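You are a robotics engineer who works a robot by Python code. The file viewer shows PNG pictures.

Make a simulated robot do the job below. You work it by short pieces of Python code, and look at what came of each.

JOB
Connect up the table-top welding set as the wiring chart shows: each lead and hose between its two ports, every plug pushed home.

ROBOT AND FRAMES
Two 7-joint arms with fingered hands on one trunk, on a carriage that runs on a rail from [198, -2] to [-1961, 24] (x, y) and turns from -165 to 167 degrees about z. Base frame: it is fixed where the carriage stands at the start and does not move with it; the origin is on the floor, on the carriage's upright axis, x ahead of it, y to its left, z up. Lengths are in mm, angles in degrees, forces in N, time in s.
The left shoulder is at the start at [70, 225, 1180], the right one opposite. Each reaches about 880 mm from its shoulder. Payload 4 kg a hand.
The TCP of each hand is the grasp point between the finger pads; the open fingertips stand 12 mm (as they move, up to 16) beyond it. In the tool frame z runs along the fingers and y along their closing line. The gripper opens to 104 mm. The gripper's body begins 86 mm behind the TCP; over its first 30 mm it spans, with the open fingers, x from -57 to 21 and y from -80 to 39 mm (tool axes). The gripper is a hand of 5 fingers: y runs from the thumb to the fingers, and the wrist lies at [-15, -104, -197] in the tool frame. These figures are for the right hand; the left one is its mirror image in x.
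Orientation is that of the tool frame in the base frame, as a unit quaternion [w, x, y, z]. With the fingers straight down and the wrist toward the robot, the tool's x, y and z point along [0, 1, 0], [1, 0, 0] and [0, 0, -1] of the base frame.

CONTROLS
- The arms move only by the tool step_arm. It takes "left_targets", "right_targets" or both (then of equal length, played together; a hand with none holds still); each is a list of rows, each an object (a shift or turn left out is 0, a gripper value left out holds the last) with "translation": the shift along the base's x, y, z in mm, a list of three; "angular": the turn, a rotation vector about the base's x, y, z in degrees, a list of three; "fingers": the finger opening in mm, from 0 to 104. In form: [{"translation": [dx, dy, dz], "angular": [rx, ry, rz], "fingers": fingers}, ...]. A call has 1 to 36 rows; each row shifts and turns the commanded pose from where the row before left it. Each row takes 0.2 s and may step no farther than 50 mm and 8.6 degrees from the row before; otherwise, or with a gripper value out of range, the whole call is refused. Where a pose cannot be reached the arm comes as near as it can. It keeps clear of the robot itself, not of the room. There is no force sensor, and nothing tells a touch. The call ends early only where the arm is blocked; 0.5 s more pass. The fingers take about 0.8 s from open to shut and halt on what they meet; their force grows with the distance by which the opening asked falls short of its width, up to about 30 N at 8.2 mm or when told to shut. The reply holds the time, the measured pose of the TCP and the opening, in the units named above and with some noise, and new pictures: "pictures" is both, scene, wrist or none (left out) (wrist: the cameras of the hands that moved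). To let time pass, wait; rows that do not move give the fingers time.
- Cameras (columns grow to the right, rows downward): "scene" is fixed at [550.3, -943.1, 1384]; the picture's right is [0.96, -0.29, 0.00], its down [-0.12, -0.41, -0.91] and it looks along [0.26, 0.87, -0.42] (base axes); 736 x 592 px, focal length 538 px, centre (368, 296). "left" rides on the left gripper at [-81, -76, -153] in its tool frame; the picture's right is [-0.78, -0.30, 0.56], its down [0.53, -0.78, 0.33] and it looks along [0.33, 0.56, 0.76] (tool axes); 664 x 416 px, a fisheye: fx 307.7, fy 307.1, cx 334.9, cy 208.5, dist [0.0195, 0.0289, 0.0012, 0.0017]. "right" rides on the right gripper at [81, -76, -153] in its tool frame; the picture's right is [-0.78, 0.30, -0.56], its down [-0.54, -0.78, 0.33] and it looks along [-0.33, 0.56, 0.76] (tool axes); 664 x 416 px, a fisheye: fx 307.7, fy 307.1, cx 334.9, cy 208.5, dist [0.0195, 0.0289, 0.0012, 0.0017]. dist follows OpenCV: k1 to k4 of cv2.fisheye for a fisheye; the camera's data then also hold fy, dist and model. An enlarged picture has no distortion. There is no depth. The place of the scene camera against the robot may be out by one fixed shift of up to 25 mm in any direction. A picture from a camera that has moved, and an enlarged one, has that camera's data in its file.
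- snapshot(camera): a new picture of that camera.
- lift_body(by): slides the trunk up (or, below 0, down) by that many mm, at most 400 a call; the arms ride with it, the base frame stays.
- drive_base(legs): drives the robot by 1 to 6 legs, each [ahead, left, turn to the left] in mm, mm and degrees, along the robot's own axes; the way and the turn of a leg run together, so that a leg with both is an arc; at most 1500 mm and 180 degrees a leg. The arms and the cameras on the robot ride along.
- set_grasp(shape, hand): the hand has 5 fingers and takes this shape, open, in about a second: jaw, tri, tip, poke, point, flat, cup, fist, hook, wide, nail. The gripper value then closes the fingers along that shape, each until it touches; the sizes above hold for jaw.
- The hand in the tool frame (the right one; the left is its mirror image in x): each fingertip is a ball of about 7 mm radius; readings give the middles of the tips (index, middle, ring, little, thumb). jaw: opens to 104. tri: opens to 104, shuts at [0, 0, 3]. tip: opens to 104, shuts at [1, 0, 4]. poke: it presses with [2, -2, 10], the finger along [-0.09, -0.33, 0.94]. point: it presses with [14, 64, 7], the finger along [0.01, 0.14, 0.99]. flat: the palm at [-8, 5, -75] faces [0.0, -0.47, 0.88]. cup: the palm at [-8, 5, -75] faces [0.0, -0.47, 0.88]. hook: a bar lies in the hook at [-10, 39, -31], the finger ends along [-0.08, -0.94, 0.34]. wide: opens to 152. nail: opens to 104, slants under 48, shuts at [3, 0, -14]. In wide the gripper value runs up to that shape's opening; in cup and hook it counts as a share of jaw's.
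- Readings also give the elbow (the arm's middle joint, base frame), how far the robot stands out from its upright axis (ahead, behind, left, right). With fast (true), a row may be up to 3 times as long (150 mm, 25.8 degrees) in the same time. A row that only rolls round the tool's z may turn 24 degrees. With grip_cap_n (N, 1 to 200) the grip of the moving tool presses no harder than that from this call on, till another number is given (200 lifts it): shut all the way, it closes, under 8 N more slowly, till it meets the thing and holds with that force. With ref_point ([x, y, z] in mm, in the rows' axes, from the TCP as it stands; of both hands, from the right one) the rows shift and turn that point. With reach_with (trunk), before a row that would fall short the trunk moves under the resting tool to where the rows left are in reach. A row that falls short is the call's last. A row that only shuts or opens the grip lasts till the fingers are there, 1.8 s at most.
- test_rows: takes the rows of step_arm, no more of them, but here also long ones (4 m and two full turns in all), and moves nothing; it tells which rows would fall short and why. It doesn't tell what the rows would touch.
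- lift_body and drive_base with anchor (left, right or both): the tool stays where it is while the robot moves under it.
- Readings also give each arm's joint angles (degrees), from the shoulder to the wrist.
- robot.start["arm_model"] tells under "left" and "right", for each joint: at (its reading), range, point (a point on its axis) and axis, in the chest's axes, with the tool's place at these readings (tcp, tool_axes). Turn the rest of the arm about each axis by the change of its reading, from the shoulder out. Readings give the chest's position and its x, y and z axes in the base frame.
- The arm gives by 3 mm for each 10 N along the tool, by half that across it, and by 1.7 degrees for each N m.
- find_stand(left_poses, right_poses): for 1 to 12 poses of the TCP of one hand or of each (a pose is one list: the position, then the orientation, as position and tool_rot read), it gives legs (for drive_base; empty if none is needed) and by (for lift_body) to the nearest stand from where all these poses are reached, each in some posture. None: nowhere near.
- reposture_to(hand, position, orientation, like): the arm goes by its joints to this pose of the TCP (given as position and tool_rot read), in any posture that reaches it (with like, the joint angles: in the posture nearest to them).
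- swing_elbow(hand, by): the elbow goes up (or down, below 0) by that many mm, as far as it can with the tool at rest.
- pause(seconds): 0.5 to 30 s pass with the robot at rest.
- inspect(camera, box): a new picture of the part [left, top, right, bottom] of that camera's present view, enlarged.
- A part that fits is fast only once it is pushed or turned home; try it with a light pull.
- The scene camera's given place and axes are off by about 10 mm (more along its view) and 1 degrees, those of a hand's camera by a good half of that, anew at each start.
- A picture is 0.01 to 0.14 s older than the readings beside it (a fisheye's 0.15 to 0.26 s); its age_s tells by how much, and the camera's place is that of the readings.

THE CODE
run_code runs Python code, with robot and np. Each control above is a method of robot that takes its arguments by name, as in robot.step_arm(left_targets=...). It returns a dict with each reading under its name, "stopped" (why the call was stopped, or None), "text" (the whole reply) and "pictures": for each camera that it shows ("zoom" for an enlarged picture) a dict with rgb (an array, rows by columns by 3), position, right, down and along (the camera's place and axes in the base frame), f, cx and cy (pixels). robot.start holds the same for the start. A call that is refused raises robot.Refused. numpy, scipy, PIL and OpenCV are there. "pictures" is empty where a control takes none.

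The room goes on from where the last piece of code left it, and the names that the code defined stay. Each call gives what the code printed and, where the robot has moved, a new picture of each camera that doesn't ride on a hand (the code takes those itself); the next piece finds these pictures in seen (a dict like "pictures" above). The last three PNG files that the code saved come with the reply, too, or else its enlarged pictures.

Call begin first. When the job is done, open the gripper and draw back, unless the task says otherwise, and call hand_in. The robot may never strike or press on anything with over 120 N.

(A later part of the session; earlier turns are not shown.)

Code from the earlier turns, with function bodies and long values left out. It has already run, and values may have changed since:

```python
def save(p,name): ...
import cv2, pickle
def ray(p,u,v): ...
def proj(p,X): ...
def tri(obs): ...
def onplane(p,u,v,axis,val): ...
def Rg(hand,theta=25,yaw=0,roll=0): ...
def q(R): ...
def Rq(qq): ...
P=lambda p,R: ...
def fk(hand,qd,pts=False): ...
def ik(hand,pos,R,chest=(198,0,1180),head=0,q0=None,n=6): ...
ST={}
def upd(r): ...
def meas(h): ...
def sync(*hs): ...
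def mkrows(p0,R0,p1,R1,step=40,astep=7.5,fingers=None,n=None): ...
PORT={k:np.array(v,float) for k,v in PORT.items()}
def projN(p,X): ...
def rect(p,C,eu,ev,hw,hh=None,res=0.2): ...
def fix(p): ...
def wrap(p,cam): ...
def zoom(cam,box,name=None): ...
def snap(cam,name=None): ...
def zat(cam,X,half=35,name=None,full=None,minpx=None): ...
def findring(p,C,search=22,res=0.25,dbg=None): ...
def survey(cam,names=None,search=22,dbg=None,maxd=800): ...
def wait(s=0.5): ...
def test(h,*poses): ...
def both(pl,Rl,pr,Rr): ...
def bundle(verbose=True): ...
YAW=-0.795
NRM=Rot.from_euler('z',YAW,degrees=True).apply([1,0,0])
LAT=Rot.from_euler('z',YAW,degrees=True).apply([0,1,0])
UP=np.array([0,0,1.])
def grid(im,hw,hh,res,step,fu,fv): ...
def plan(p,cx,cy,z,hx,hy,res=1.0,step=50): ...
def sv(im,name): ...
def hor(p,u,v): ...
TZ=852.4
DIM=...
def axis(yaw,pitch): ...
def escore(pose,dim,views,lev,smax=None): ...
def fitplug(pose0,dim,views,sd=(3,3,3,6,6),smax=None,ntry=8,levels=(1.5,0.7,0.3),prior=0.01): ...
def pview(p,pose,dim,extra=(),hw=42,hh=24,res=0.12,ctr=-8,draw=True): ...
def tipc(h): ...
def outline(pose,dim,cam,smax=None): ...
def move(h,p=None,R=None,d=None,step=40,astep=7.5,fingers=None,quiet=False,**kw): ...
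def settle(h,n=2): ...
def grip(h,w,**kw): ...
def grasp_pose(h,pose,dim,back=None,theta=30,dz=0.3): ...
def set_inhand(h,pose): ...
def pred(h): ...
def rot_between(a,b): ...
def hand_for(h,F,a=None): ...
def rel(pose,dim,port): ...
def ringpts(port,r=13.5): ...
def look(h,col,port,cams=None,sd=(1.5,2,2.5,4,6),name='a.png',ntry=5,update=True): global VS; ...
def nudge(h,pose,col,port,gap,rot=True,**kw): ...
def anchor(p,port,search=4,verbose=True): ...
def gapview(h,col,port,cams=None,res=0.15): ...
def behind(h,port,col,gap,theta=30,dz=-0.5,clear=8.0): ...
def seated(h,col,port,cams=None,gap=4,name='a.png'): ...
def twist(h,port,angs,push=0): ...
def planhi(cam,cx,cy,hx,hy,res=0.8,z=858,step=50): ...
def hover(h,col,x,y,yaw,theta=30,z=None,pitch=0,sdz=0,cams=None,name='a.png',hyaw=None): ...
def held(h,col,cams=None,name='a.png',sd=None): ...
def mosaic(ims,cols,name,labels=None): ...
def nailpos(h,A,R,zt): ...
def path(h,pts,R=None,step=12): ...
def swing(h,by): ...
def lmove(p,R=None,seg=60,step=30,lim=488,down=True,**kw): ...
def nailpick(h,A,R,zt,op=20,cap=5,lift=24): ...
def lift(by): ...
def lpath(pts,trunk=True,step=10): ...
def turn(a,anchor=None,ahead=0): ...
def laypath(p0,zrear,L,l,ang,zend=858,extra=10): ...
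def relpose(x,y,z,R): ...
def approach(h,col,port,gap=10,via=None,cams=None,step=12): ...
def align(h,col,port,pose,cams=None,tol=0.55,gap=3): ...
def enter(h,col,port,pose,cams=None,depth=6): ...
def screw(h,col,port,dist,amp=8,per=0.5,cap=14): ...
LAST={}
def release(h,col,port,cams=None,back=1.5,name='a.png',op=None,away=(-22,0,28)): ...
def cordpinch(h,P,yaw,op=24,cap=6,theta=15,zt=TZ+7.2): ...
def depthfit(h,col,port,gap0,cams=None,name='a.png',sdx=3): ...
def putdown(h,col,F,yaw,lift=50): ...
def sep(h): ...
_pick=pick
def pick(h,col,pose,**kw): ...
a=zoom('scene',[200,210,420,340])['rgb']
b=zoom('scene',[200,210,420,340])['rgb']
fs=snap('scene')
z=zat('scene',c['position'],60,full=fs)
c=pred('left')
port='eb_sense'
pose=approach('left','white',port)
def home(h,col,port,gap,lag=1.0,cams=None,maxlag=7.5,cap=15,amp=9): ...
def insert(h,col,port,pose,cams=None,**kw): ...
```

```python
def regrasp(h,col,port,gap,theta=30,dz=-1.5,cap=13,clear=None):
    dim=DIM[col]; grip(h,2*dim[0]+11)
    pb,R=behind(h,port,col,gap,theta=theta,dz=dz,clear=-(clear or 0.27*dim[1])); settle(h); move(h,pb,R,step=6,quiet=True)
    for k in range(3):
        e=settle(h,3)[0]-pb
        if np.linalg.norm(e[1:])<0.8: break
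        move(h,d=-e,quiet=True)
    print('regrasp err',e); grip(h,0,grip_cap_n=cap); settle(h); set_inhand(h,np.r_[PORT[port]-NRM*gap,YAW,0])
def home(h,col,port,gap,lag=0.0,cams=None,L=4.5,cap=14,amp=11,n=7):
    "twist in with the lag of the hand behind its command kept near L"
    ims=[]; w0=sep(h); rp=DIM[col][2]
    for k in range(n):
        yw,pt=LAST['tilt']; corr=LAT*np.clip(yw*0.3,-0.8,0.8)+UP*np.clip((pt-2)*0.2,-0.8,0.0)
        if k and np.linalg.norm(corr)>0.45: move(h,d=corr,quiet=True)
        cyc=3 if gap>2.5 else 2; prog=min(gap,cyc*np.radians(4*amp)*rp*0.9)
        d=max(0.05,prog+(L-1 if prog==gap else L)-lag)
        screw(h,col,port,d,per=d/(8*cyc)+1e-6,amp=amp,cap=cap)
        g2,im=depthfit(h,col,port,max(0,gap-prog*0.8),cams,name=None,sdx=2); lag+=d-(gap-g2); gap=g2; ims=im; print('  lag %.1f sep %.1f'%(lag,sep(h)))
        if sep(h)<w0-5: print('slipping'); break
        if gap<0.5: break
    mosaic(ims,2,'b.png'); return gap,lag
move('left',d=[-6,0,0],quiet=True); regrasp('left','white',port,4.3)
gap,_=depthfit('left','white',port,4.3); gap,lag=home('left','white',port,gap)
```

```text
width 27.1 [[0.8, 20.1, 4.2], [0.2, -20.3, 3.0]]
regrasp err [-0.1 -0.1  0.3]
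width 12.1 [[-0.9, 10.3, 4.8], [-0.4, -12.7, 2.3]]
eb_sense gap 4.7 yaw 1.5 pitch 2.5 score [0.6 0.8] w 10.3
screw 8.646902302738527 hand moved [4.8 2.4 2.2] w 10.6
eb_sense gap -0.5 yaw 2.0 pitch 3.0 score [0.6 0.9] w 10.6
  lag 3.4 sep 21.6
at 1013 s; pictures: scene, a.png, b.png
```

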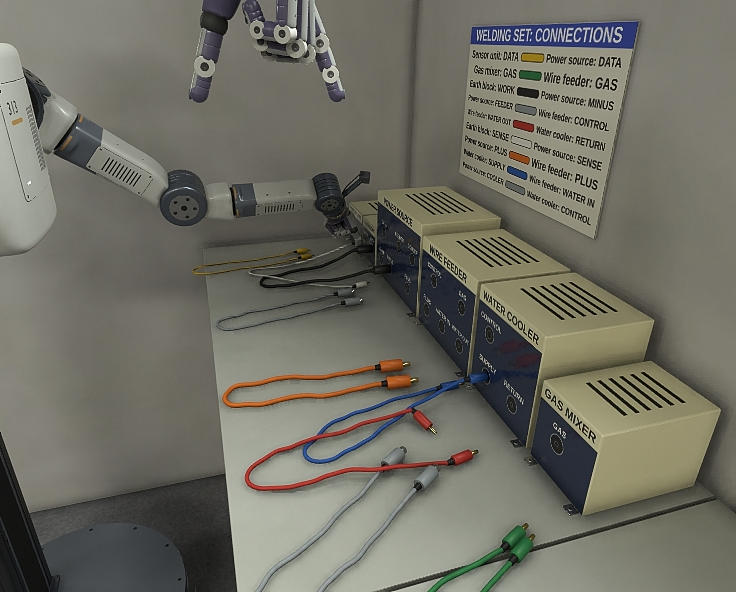

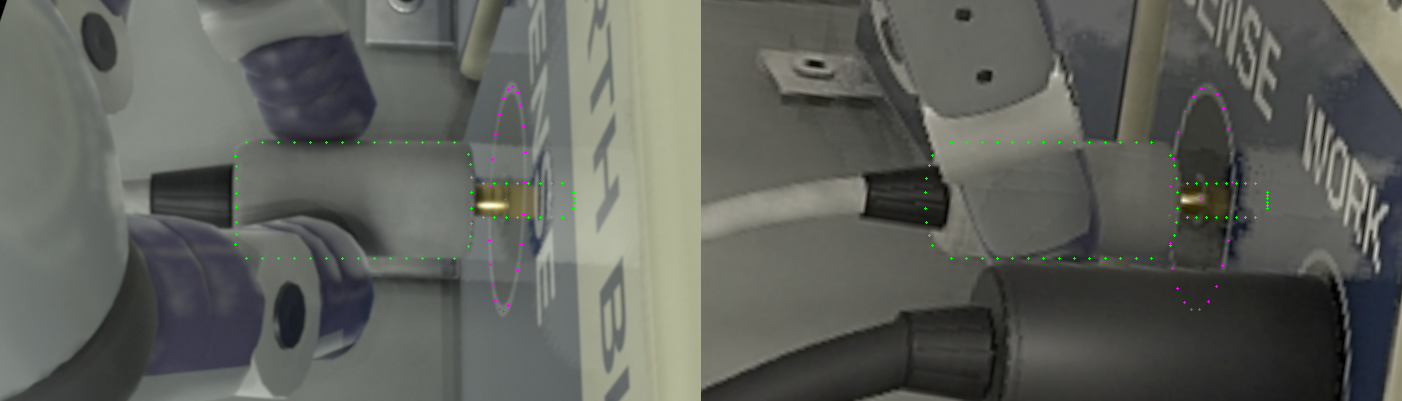

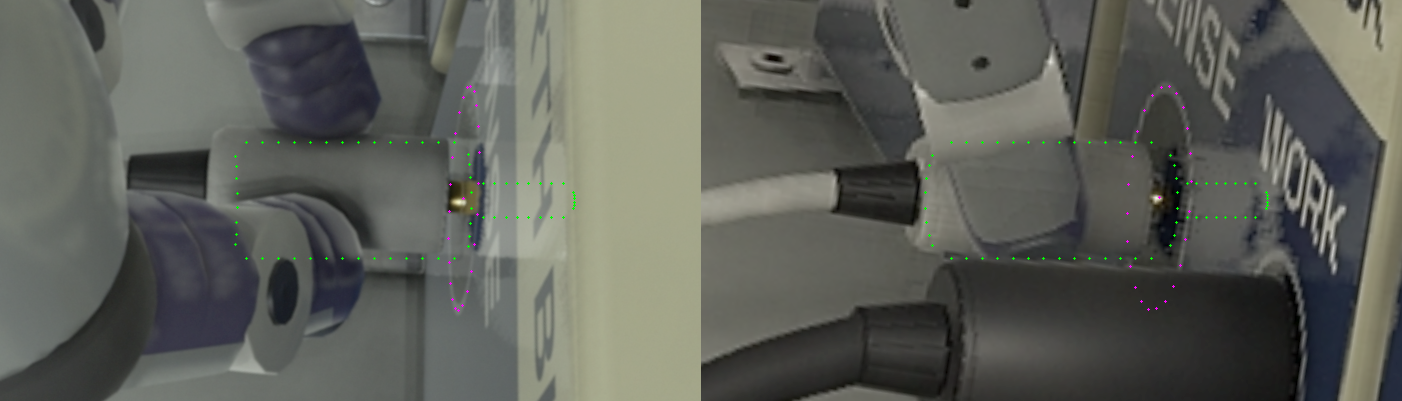

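```python
RR=dict(white=2.9,yellow=2.9,blue=3.7,red=3.7,green=3.7,black=4.5,orange=4.5,grey=3.7)
def rim(C,a,r,cam,sgn,n=7,span=0.9,near=None):
    "points and image normals of the outline of a circular end at C; sgn=-1 for a rear end"
    v=C-cam; v/=np.linalg.norm(v); nn=np.cross(a,v); nn/=np.linalg.norm(nn); av=a@v; m=v-av*a; m/=np.linalg.norm(m); ap=a-av*v; ap/=np.linalg.norm(ap)
    k=-1 if near else -np.sign(av)*sgn; t=np.linspace(-span,span,n)[:,None]
    return C+r*(np.cos(t)*m*k+np.sin(t)*nn),np.tile(ap,(n,1))
def depthfit(h,col,port,gap0,cams=None,name='a.png',sdx=3):
    dim=DIM[col]; vs=[anchor(zat(c,PORT[port]-NRM*20,50),port,verbose=False) for c in(cams or(h,'scene'))]
    for p in vs: p['b3']=cv2.GaussianBlur(np.sqrt(np.asarray(p['rgb']).astype(np.float32)+6),(0,0),1.3)
    def ed(p,P,N):
        mm=np.linalg.norm(P[0]-p['position'])/p['f']; hh=max(0.45,1.3*mm); uv=projN(p,np.r_[P+N*hh,P-N*hh]).astype(np.float32)
        c=cv2.remap(p['b3'],uv[None,:,0],uv[None,:,1],cv2.INTER_LINEAR,borderMode=cv2.BORDER_REPLICATE)[0]; d=c[:len(P)]-c[len(P):]
        return np.log1p(np.sqrt(d.mean(1)**2+6*d.var(1))/1.0).mean()
    def mk(g,yw,pt):
        a=axis(YAW+yw,pt); k=min(5,(dim[3]-g)*0.5); return np.r_[PORT[port]+NRM*k-a*(g+k),YAW+yw,pt],a
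    def side(g,yw,pt):
        pose,a=mk(g,yw,pt); tot=0
        for p in vs:
            P,N=outline(pose,dim,p['position']); tot+=ed(p,P[:28],N[:28])
            v=pose[:3]-p['position']; n=np.cross(a,v); n/=np.linalg.norm(n); s=np.linspace(1.5,9,6)[:,None]; B=pose[:3]-a*(dim[1]+s); r=RR[col]+(10-s)*0.11
            tot+=0.5*ed(p,np.r_[B+n*r,B-n*r],np.tile(n,(12,1)))
        return tot
    def ends(g,yw,pt):
        pose,a=mk(g,yw,pt); tot=0
        for p in vs:
            w=1.0 if p['cam']!='scene' else 0.5
            tot+=w*(ed(p,*rim(pose[:3]-a*dim[1],a,dim[0]-0.6,p['position'],-1,9,1.1))+ed(p,*rim(pose[:3]-a*(dim[1]+10),a,RR[col]-0.6,p['position'],-1,5,0.7,near=True))+0.4*ed(p,*rim(pose[:3],a,dim[0]-0.6,p['position'],1,9,1.1)))
        return tot
    g=max(gap0,0); yw,pt=max(((yw,pt) for yw in np.arange(-4,4.1,0.5) for pt in np.arange(-4,4.1,0.5)),key=lambda t:side(g,*t))
    g=max(np.arange(max(-0.6,gap0-3*sdx),gap0+3*sdx,0.1),key=lambda g:ends(g,yw,pt)); pose,a=mk(g,yw,pt)
    print(port,'gap %.1f'%g,'yaw',yw,'pitch',pt,'score %.1f'%ends(g,yw,pt)); ims=[pview(v,pose,dim,ringpts(port)+list(rim(pose[:3]-a*(dim[1]+10),a,RR[col]-0.6,v['position'],-1,5,0.7,near=True)[0]),ctr=-18) for v in vs]
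    if name: mosaic(ims,2,name)
    LAST['tilt']=(yw,pt); return g,ims
gap,_=depthfit('left','white',port,2); move('left',d=[0,-1,-0.7],quiet=True); gap,lag=home('left','white',port,gap,lag=4.5)
```

```text
eb_sense gap 2.2 yaw -1.0 pitch 2.5 score 4.1
screw 1.1999999999999993 hand moved [ 2.2 -1.6 -0.3] w 10.8
ring weak left 0.1
eb_sense gap 0.8 yaw 0.5 pitch 2.0 score 2.7
  lag 4.3 sep 21.1
screw 0.05 hand moved [ 3.6 -0.6  0.9] w 9.4
ring weak left 0.07
eb_sense gap 0.5 yaw 3.0 pitch 2.5 score 2.2
  lag 4.0 sep 21.1
at 1023 s; pictures: scene, a.png, b.png
```

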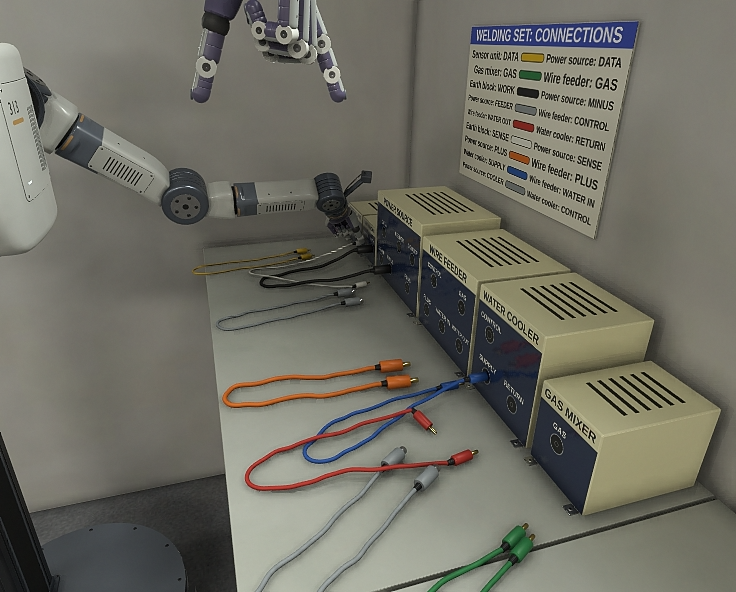

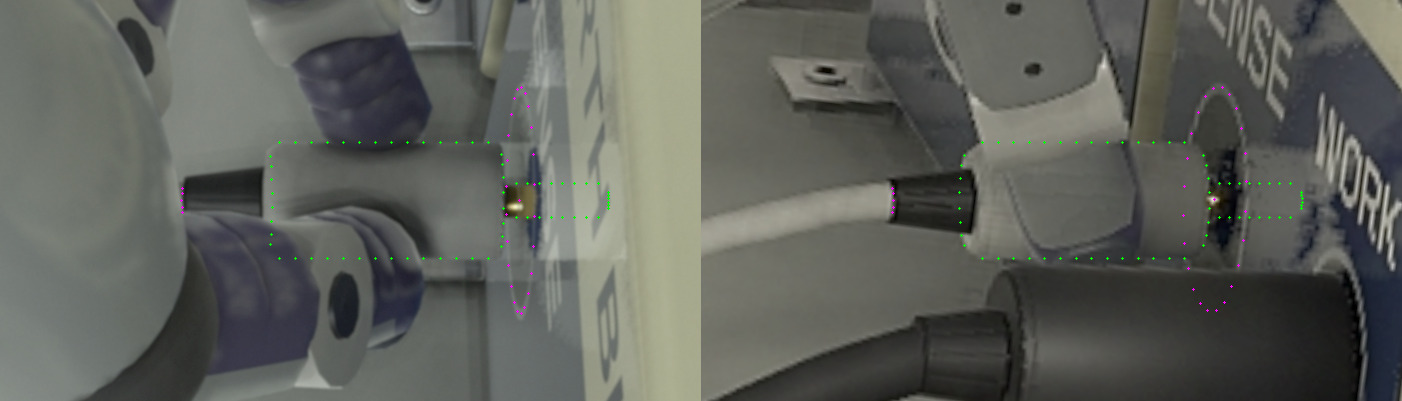

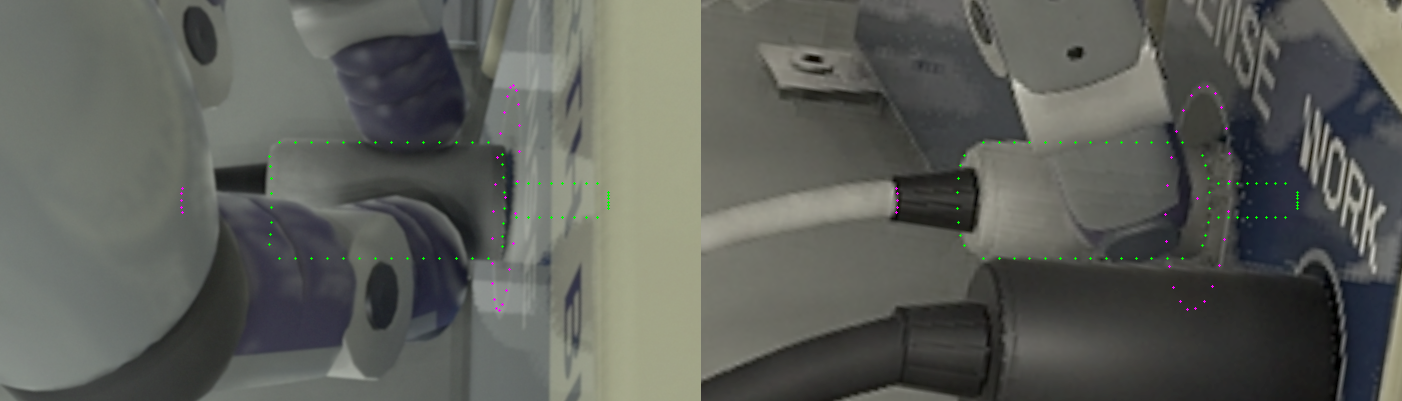

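```python
release('left','white',port,name='b.png',back=1.0,away=(-30,0,28))
move('left',[880,370,980]); move('left',[830,290,990],Rg('left',25,-30)); wait(); sv(planhi('left',800,250,170,130,res=0.45,step=20),'a.png'); zoom('scene',[220,230,400,320],'c.png');
```

```text
width 30.3 [[-0.2, 22.1, 3.8], [-0.6, -22.4, 2.7]]
eb_sense gap -0.1 yaw 0.5 pitch 2.5 score 4.4
left at [879.  369.8 979.3] err [-1.  -0.2 -0.7] [ 0.  -0.1 -0.1] w 29.8  
left at [831.5 291.  990.8] err [1.5 1.  0.8] [-0.   0.   0.2] w 29.8
at 1031 s; pictures: scene, b.png, a.png, c.png
```

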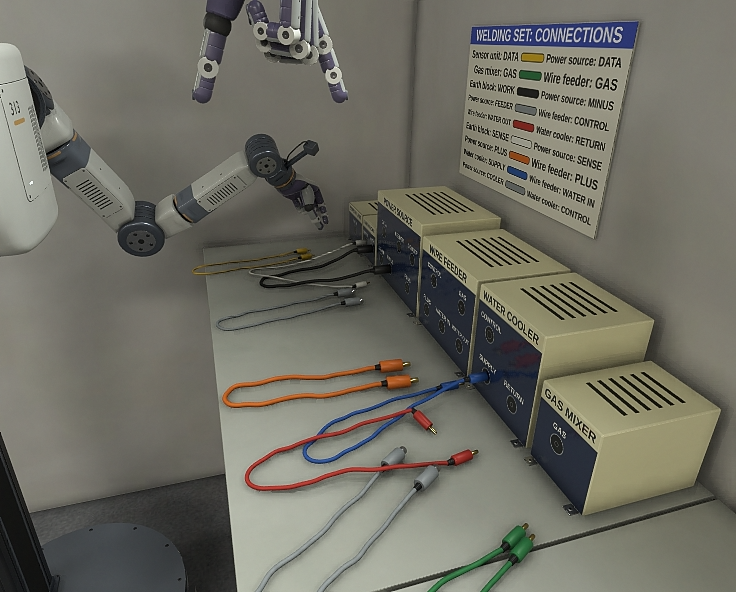

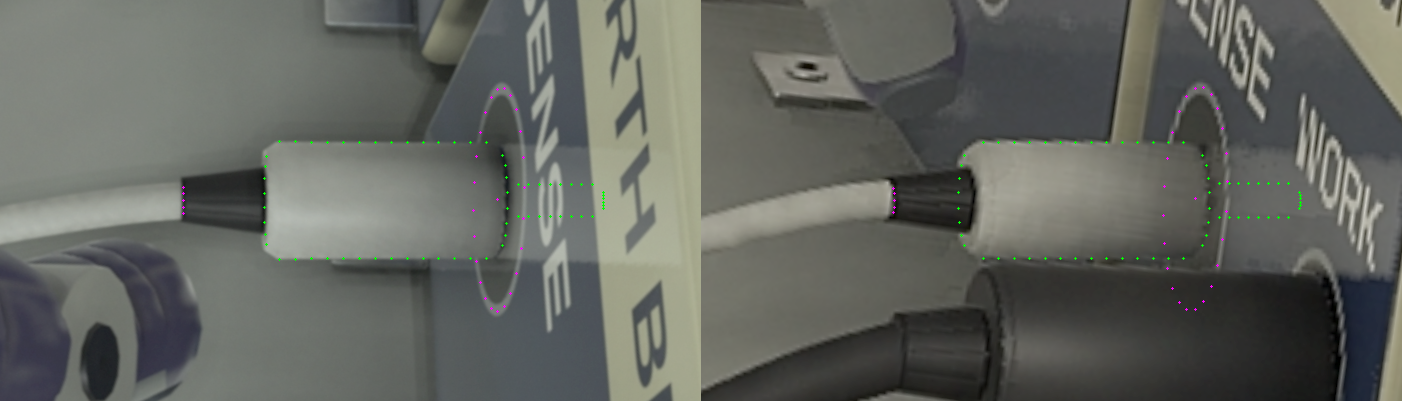

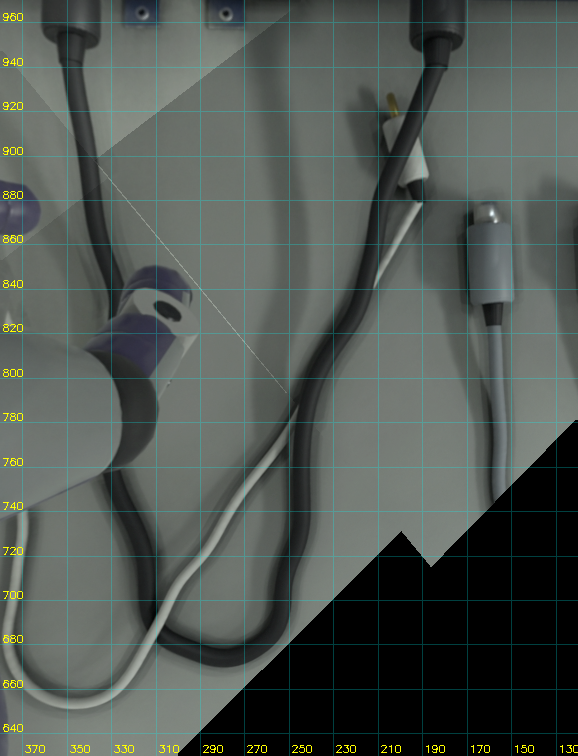

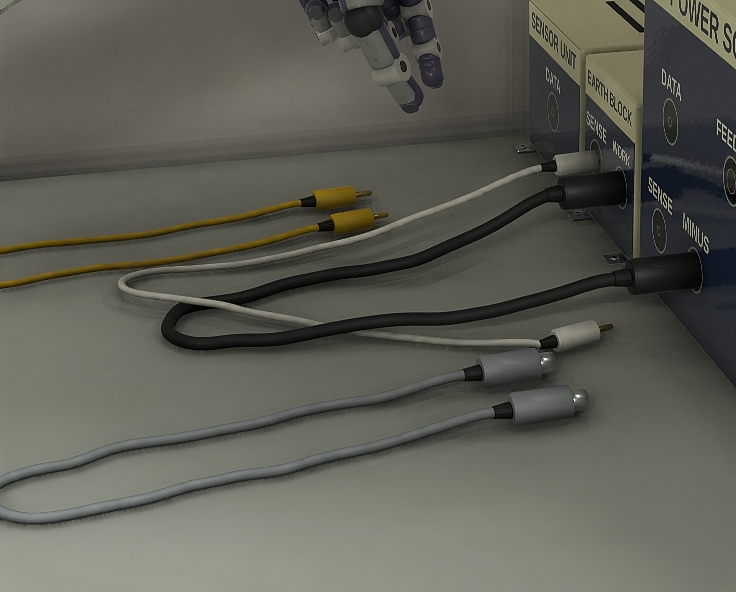

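```python
cordpinch('left',[739,279],-33,op=16,zt=TZ+6.8,theta=12)
move('left',d=[4,26,3],R=Rg('left',12,-8),step=5,astep=4); wait(); a=zoom('scene',[220,230,400,320])['rgb']
grip('left',18); move('left',d=[0,0,60],step=15); move('left',[830,290,990],Rg('left',25,-30)); wait(); sv(planhi('left',800,250,170,130,res=0.45,step=20),'a.png'); sv(a,'b.png')
```

```text
err [-0.4 -1.8  0.4]
width 0.1 [[-2.2, 6.6, 4.6], [0.1, -5.3, 4.2]]
left at [741.8 304.6 867.1] err [-0.3  1.   1.2] [ 0.  -0.1 -0.2] w 0.1  
width 19.0 [[-1.9, 15.5, 4.2], [-0.3, -16.8, 2.1]]
left at [741.7 305.4 927.3] err [-0.1  1.1  0.5] [0. 0. 0.] w 18.8  
left at [830.7 287.1 989. ] err [ 0.7 -2.9 -1. ] [0.  0.4 0.3] w 18.8
at 1046 s; pictures: scene, a.png, b.png
```

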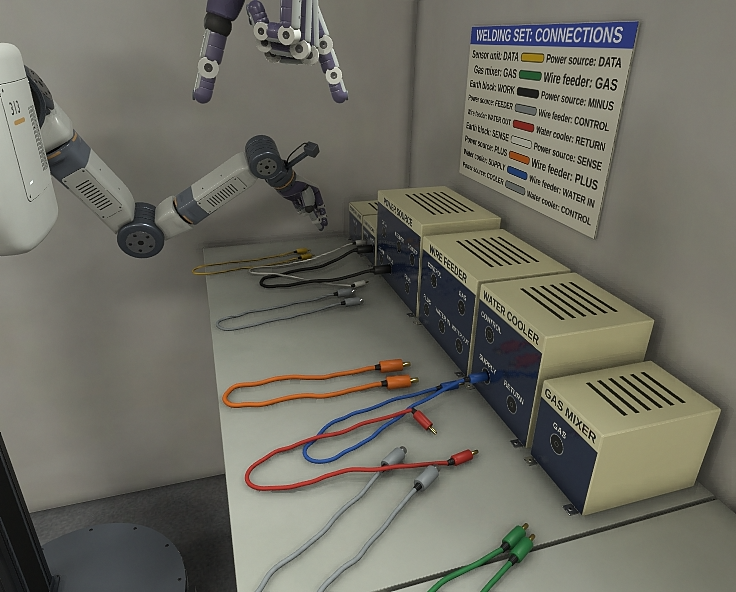

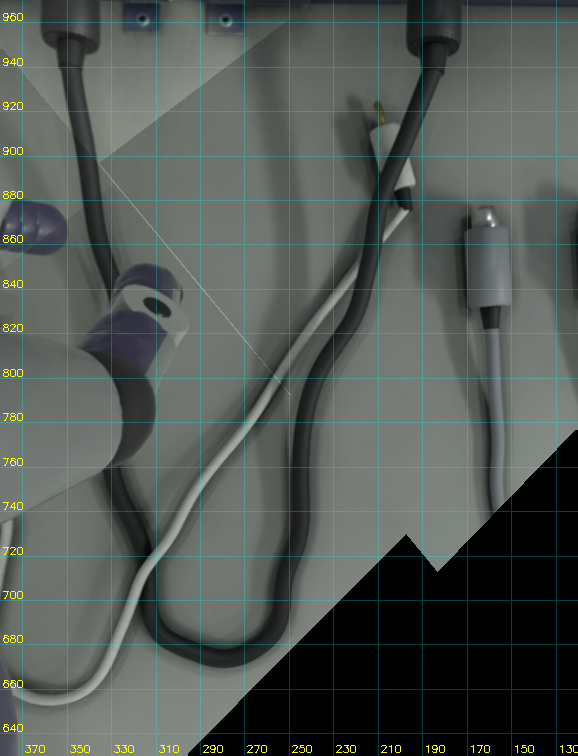

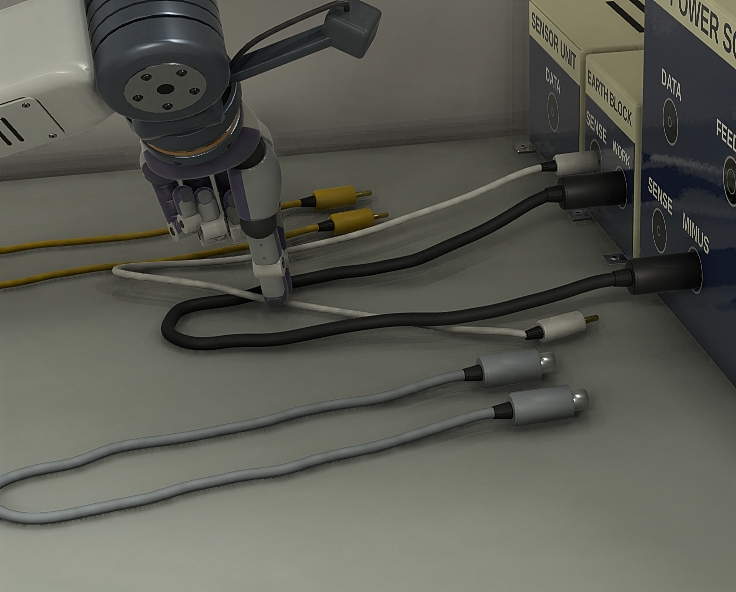

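```python
R=Rg('left',12,-36); pg=np.array([782,269,TZ+6.6])-R.apply([0,0,3.2])
move('left',pg+[0,0,45],R,fingers=14,quiet=True); settle('left'); move('left',pg+[0,0,8],R,step=12,quiet=True); settle('left'); move('left',pg,R,step=5)
grip('left',8); move('left',d=[22,12,0],R=Rg('left',12,-25),step=4,astep=3); move('left',d=[36,8,0],R=Rg('left',12,-15),step=4,astep=3); wait(); a=zoom('scene',[220,230,400,320])['rgb']
grip('left',16); move('left',d=[0,0,60],step=15); move('left',[830,310,990],Rg('left',25,-30)); wait(); sv(planhi('left',820,260,150,130,res=0.45,step=20),'a.png'); sv(a,'b.png')
```

```text
left at [782.7 269.  862.6] err [ 1.2 -0.4  0.5] [-0.  -0.2  0.3] w 14.4  
width 11.2 [[-2.7, 6.8, 2.2], [-1.3, -8.3, 0.7]]
left at [802.9 281.5 861.3] err [-0.4 -0.1 -0.1] [ 0.3 -0.2 -0. ] w 11.2  
left at [840.5 288.8 861.5] err [ 1.6 -0.7  0.2] [-0.3 -0.1 -0. ] w 11.2  
width 18.1 [[-0.1, 14.2, 4.0], [-0.4, -15.3, 2.9]]
left at [838.  289.1 921.4] err [-2.5  0.6 -0.5] [0. 0. 0.] w 17.5  
left at [831.7 311.6 989.4] err [ 1.7  1.6 -0.6] [-0.2 -0.2 -0.1] w 17.5
at 1062 s; pictures: scene, a.png, b.png
```

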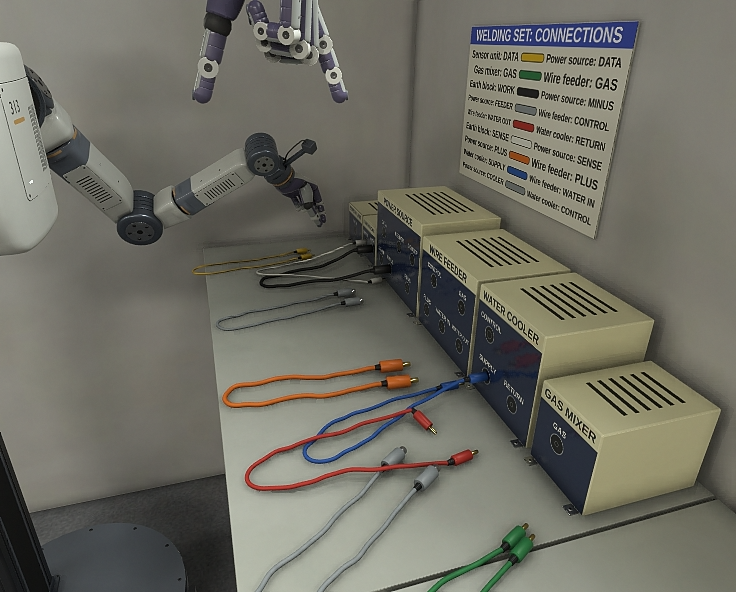

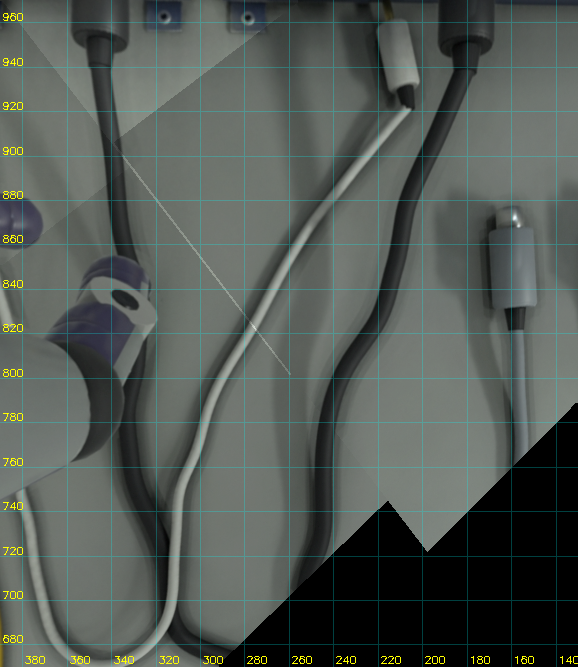

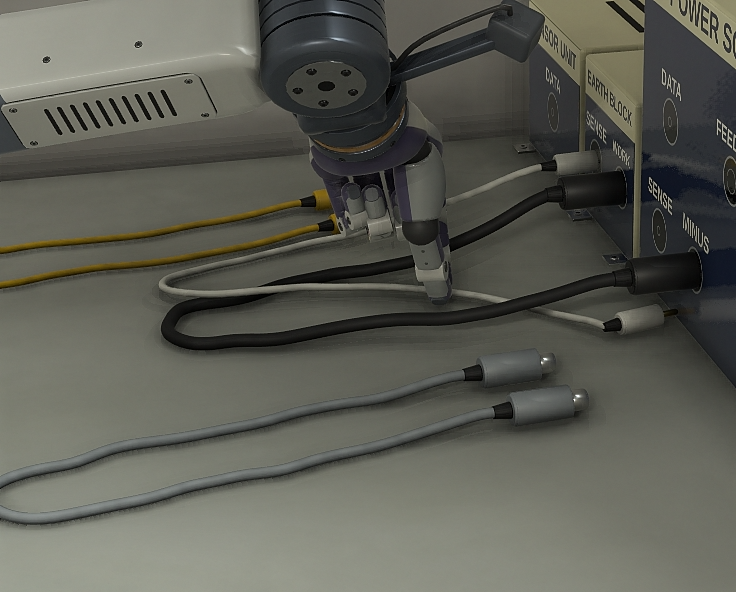

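```python
cordpinch('left',[872,251],-36,op=16,zt=TZ+6.6,theta=15,cap=5)
move('left',d=[-25,22,2],step=4); move('left',d=[-32,14,0],R=Rg('left',15,-15),step=4,astep=3); wait(); a=zoom('scene',[220,230,400,320])['rgb']
grip('left',18); move('left',d=[0,0,60],step=15); move('left',[830,310,990],Rg('left',25,-30)); wait(); sv(planhi('left',820,270,150,130,res=0.45,step=20),'a.png'); sv(a,'b.png')
```

```text
err [-0.7 -0.6  0.2]
width 0.0 [[-2.3, 2.9, 3.4], [-0.1, -8.5, 4.0]]
left at [847.8 273.2 863.8] err [ 1.6 -0.4 -1.9] [0. 0. 0.] w 0.0  
left at [813.9 285.7 863.9] err [-1.9 -1.5  0.1] [-0.  -0.2 -0.1] w 0.0  
width 20.0 [[-0.8, 15.8, 4.5], [-0.5, -17.2, 2.7]]
left at [813.9 286.7 924.1] err [-0.2  0.7  0.2] [-0.   0.   0.1] w 20.0  
left at [830.5 309.1 990.5] err [ 0.5 -0.9  0.5] [0.2 0.2 0.1] w 20.0
at 1080 s; pictures: scene, a.png, b.png
```

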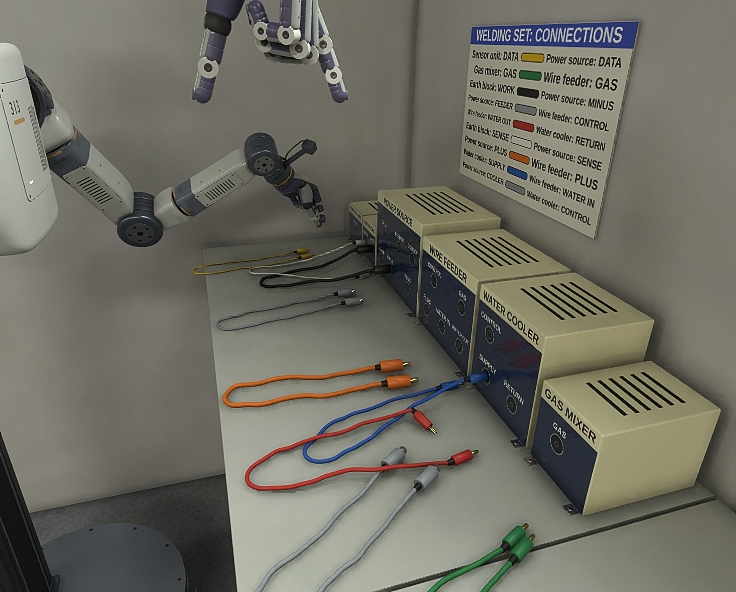

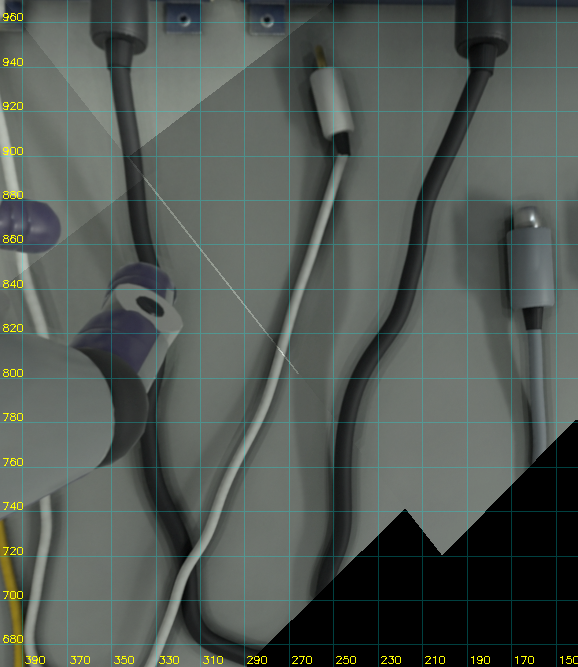

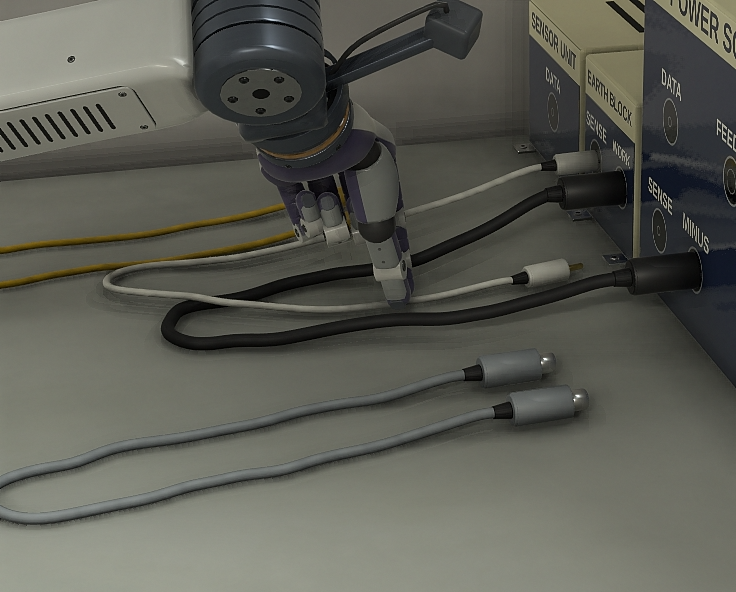

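```python
pose=hover('left','white',938,254,13,name='c.png'); print(ST['left_elbow'])
if pick('left','white',pose,back=19,opening=24):
    held('left','white',name=None); port='ps_sense'; move('left',d=[-12,0,10],step=8,quiet=True); pose=approach('left','white',port)
```

```text
white [936.5 251.4 859.4  13.7   0. ] score 1.43
[505.6, 216.3, 1051.6]
at grasp, err [-1.  -0.4  0.7]
width 19.1 [[0.1, 15.5, 4.3], [0.0, -16.6, 3.5]]
width 4.8 [[-1.2, 10.4, 4.8], [-1.7, -13.4, 4.4]]
lifted; width 8.9
tip separation 22.5 True
held [-0.5 -3.6  0.  -1.9  0. ] [11.7  0. ] score 1.06 w 8.9
w 7.9 elbow [511.0, 245.4, 1058.8] [43.4, 5.2, -26.4, 55.5, -23.5, -82.2, 121.3]
ring left [0.3 0.6] 0.82; ring scene [-0.5 -0.4] 0.78; pred [-10.2   0.1  -1.3  -0.    0.3] seen [gap,left,up,yaw,pitch] [-8.6  2.4 -2.7  1.5 -0.1] score 1.06
at 1100 s; pictures: scene, c.png, a.png
```

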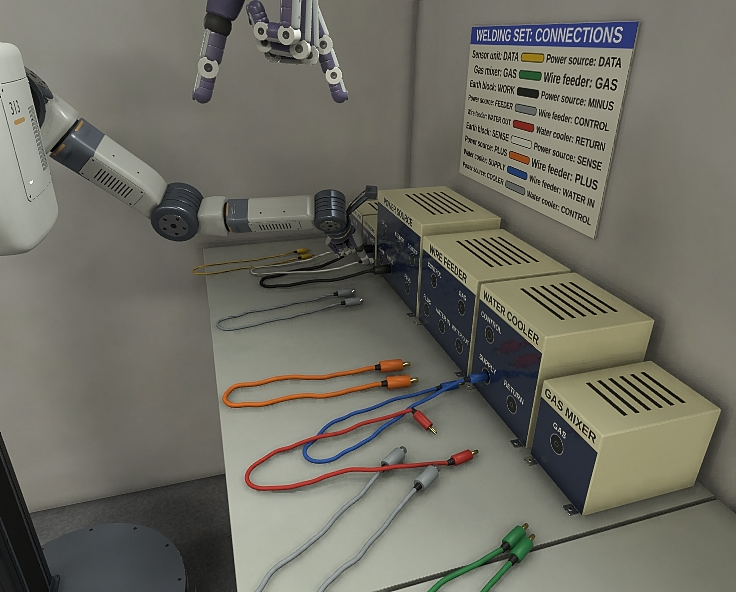

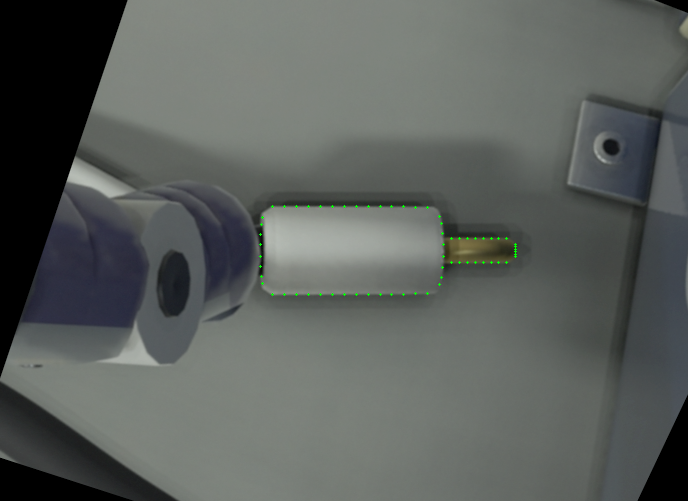

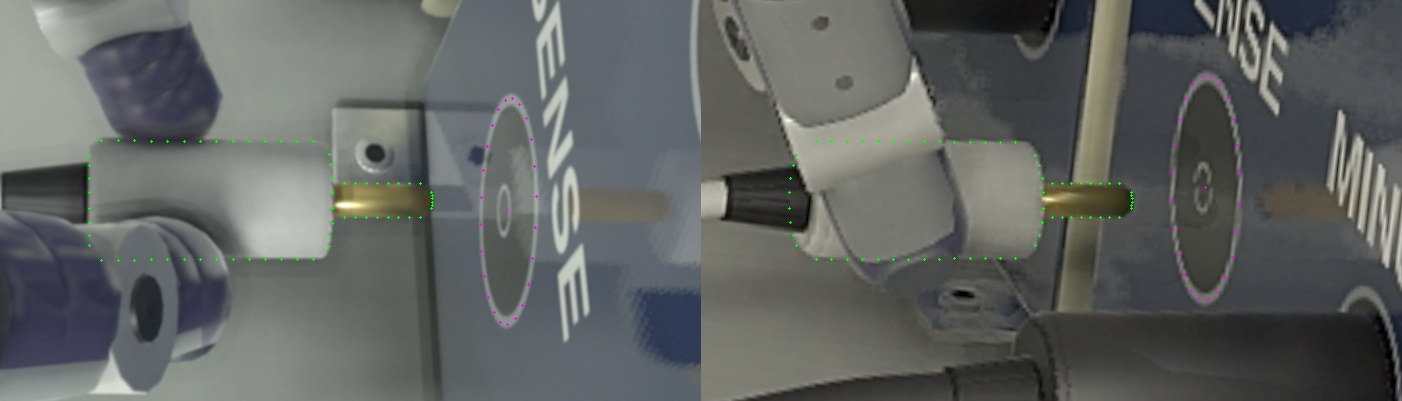

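```python
def insert(h,col,port,pose,cams=None,regrip=True,theta=30,**kw):
    pose=align(h,col,port,pose,cams); Lp=DIM[col][3]; dep=min(6,Lp-5.5); gap=enter(h,col,port,pose,cams,depth=dep)
    if gap>Lp-2.0: print('not entered'); return gap,None
    lag=max(0,gap-(Lp-dep))
    if regrip:
        if gap>5:
            d=gap-4.5+3-lag; screw(h,col,port,d,per=d/16+1e-6,amp=9,cap=12); g2,_=depthfit(h,col,port,5,cams,name=None); lag+=d-(gap-g2); gap=g2; print('lag %.1f sep %.1f'%(lag,sep(h)))
        if gap>Lp-5.5: print('too shallow to let go'); return gap,lag
        move(h,d=-NRM*min(lag,3)*0.7,quiet=True); regrasp(h,col,port,gap,theta=theta); gap,_=depthfit(h,col,port,gap,cams,name=None); lag=0
    return home(h,col,port,gap,lag=lag,cams=cams,**kw)
gap,lag=insert('left','white',port,pose)
```

```text
ring left [0.3 0.5] 0.7; ring scene [-0.4 -0.3] 0.73; pred [-3.8  0.2 -0.6  0.3  0. ] seen [gap,left,up,yaw,pitch] [-3.2  0.3 -0.5  0.5 -0.1] score 1.1
ring left [-0.5  0.4] 0.69; ring scene [-0.4 -0.3] 0.72; pred [-2.7  0.9  0.4  0.5 -0.1] seen [gap,left,up,yaw,pitch] [-2.7  1.7  0.6  2.6  0.1] score 1.11
ring left [-0.3  0.2] 0.66; ring scene [-0.4 -0.3] 0.71; pred [-3.2 -1.   0.4  2.6  0.1] seen [gap,left,up,yaw,pitch] [-2.7 -1.4  0.7  1.5 -0.1] score 1.1
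ring left [-0.5 -0.5] 0.69; ring scene [-0.4 -0.3] 0.72; pred [-3.3 -0.1  0.7  1.5 -0.1] seen [gap,left,up,yaw,pitch] [-3.4 -0.1  0.4  0.8 -0.9] score 1.09
hand moved [ 9.1  1.1 -2.1]
ps_sense gap 8.8 yaw -2.0 pitch 1.0 score 4.9
screw 5.300000000000001 hand moved [ 3.9 -0.5  1.4] w 8.4
ps_sense gap 5.3 yaw 0.5 pitch 0.5 score 4.1
lag 3.8 sep 22.7
width 25.6 [[0.7, 20.1, 3.5], [-0.2, -21.3, 3.2]]
regrasp err [-1.  -0.6  0.4]
width 8.8 [[-1.3, 10.6, 3.8], [-0.7, -13.0, 3.1]]
ps_sense gap 5.4 yaw 1.0 pitch -0.5 score 4.7
screw 8.646902302738527 hand moved [ 7.1  0.  -0.8] w 8.3
ps_sense gap 0.2 yaw 1.0 pitch -0.5 score 4.5
  lag 3.4 sep 22.0
at 1132 s; pictures: scene, a.png, b.png
```

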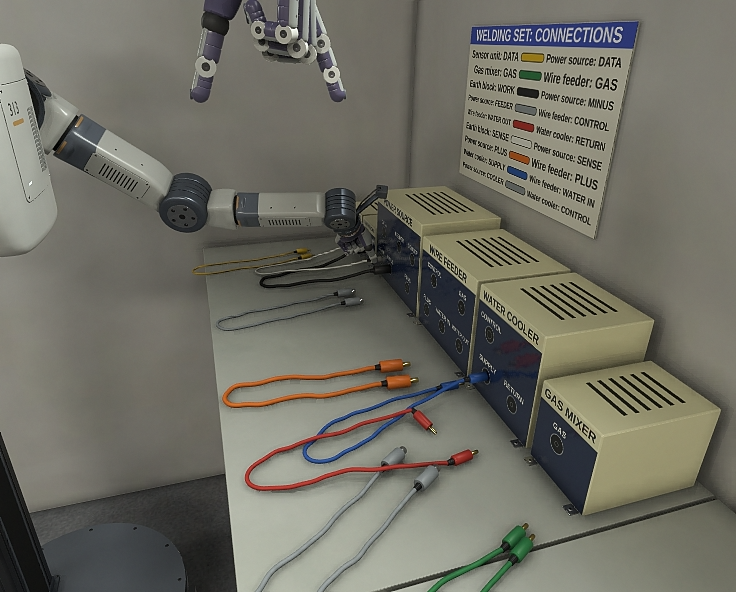

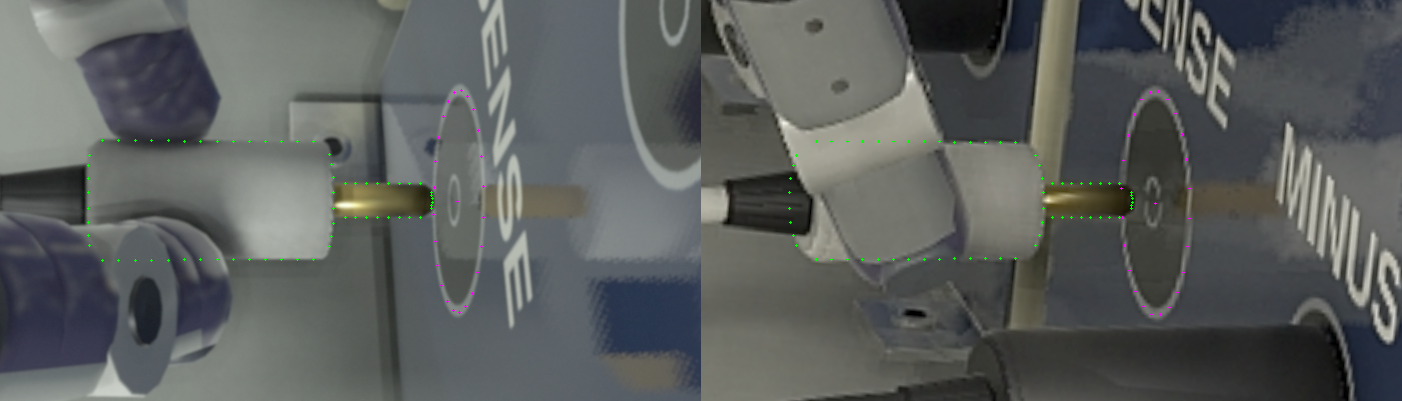

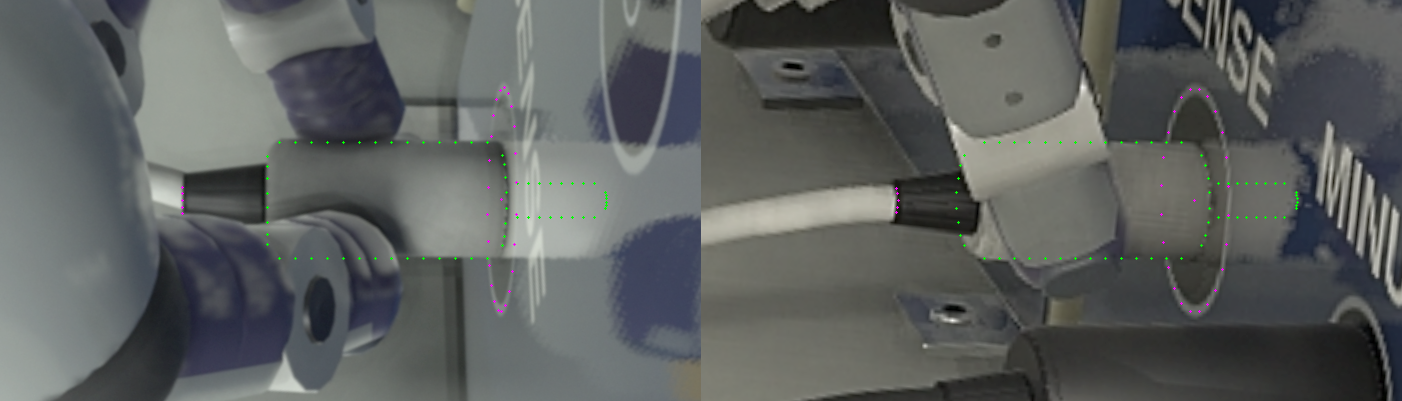

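```python
release('left','white',port,name='b.png',back=1.5,away=(-30,0,28))
move('left',[870,270,990]); lmove([790,470,990],Rg('left',20,-30)); wait(); sv(planhi('left',760,420,200,130,res=0.5,step=20),'c.png')
pose=hover('left','yellow',826,463,4,name='a.png'); print(ST['left_elbow'],ST['left_joint angles'])
```

```text
width 30.1 [[0.1, 21.9, 3.6], [-1.0, -21.8, 3.1]]
ps_sense gap -0.0 yaw 0.0 pitch 0.0 score 4.1
left at [870.5 270.7 989.2] err [ 0.5  0.7 -0.8] [-0.  0.  0.] w 30.1  
left at [789.9 471.1 990.2] elbow [369.3, 453.4, 1058.1]
yellow [826.  463.4 859.4   7.4   0. ] score 1.51
[364.6, 383.9, 1005.0] [16.3, 28.1, -6.0, 94.9, -12.0, -87.4, 106.2]
at 1144 s; pictures: scene, b.png, c.png, a.png
```

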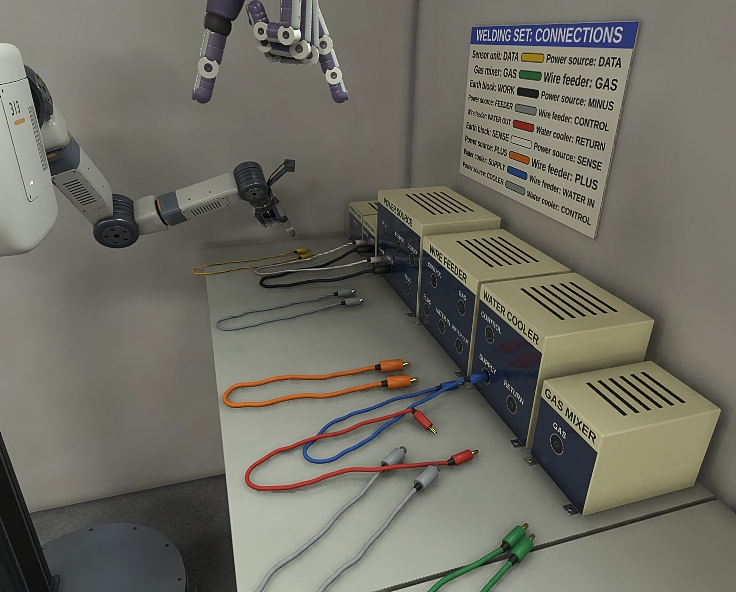

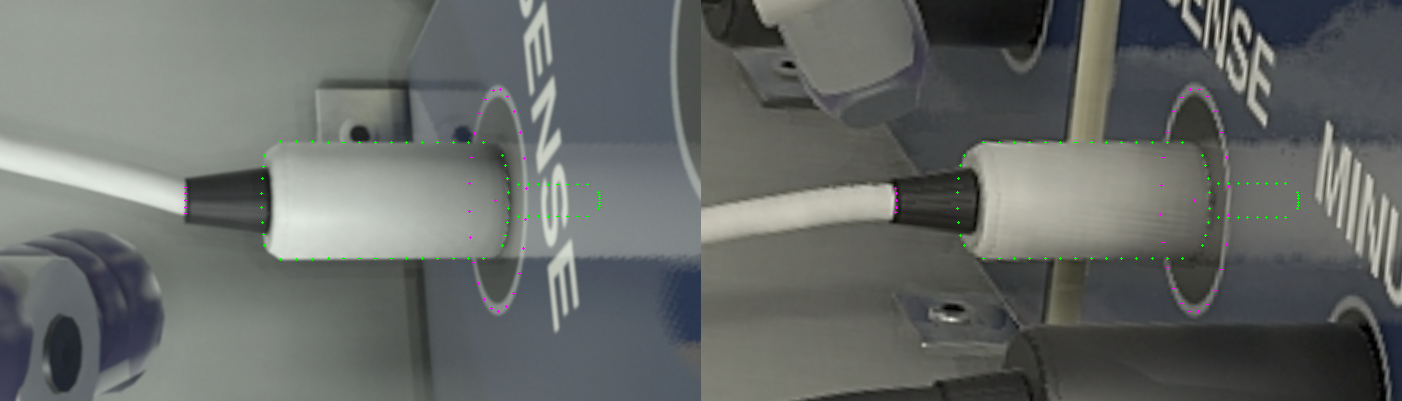

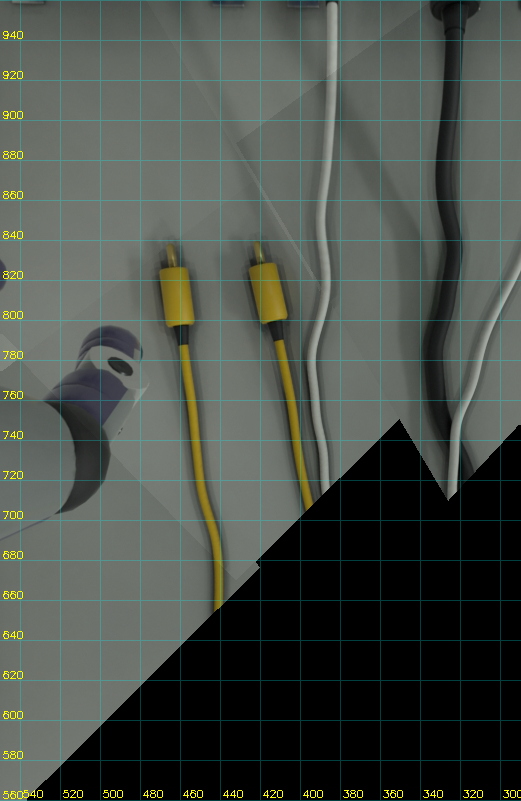

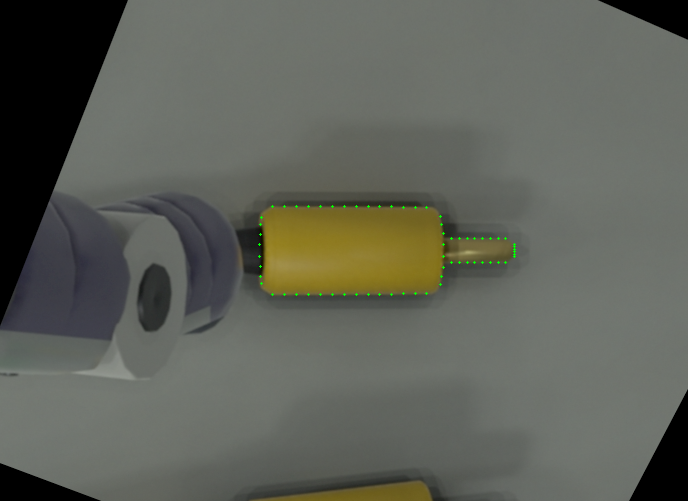

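```python
if pick('left','yellow',pose,back=19,opening=24):
    held('left','yellow',name=None); port='su_data'; pose=approach('left','yellow',port,via=[[815,500,890],[900,497,900]]); zoom('scene',[180,210,400,320],'b.png')
```

```text
at grasp, err [-1.2  1.   1.8]
width 18.5 [[-1.1, 10.1, 1.2], [-0.6, -11.9, 1.8]]
width 15.0 [[-0.8, 12.0, 2.5], [-0.6, -11.9, 1.8]]
lifted; width 10.8
tip separation 22.2 True
held [-2.2  1.3  0.   0.3  0. ] [ 7.7 -0.1] score 1.13 w 10.8
w 10.5 elbow [501.9, 348.4, 1082.1] [45.2, 21.7, -12.5, 46.7, -14.1, -62.7, 102.3]
ring left [-1.6  0.1] 0.69; ring scene [-0.6 -0.5] 0.47; pred [-10.7   0.7   2.9   0.1  -0.3] seen [gap,left,up,yaw,pitch] [-8.5  0.2  0.8 -0.5 -1.1] score 1.19
at 1162 s; pictures: scene, a.png, b.png
```

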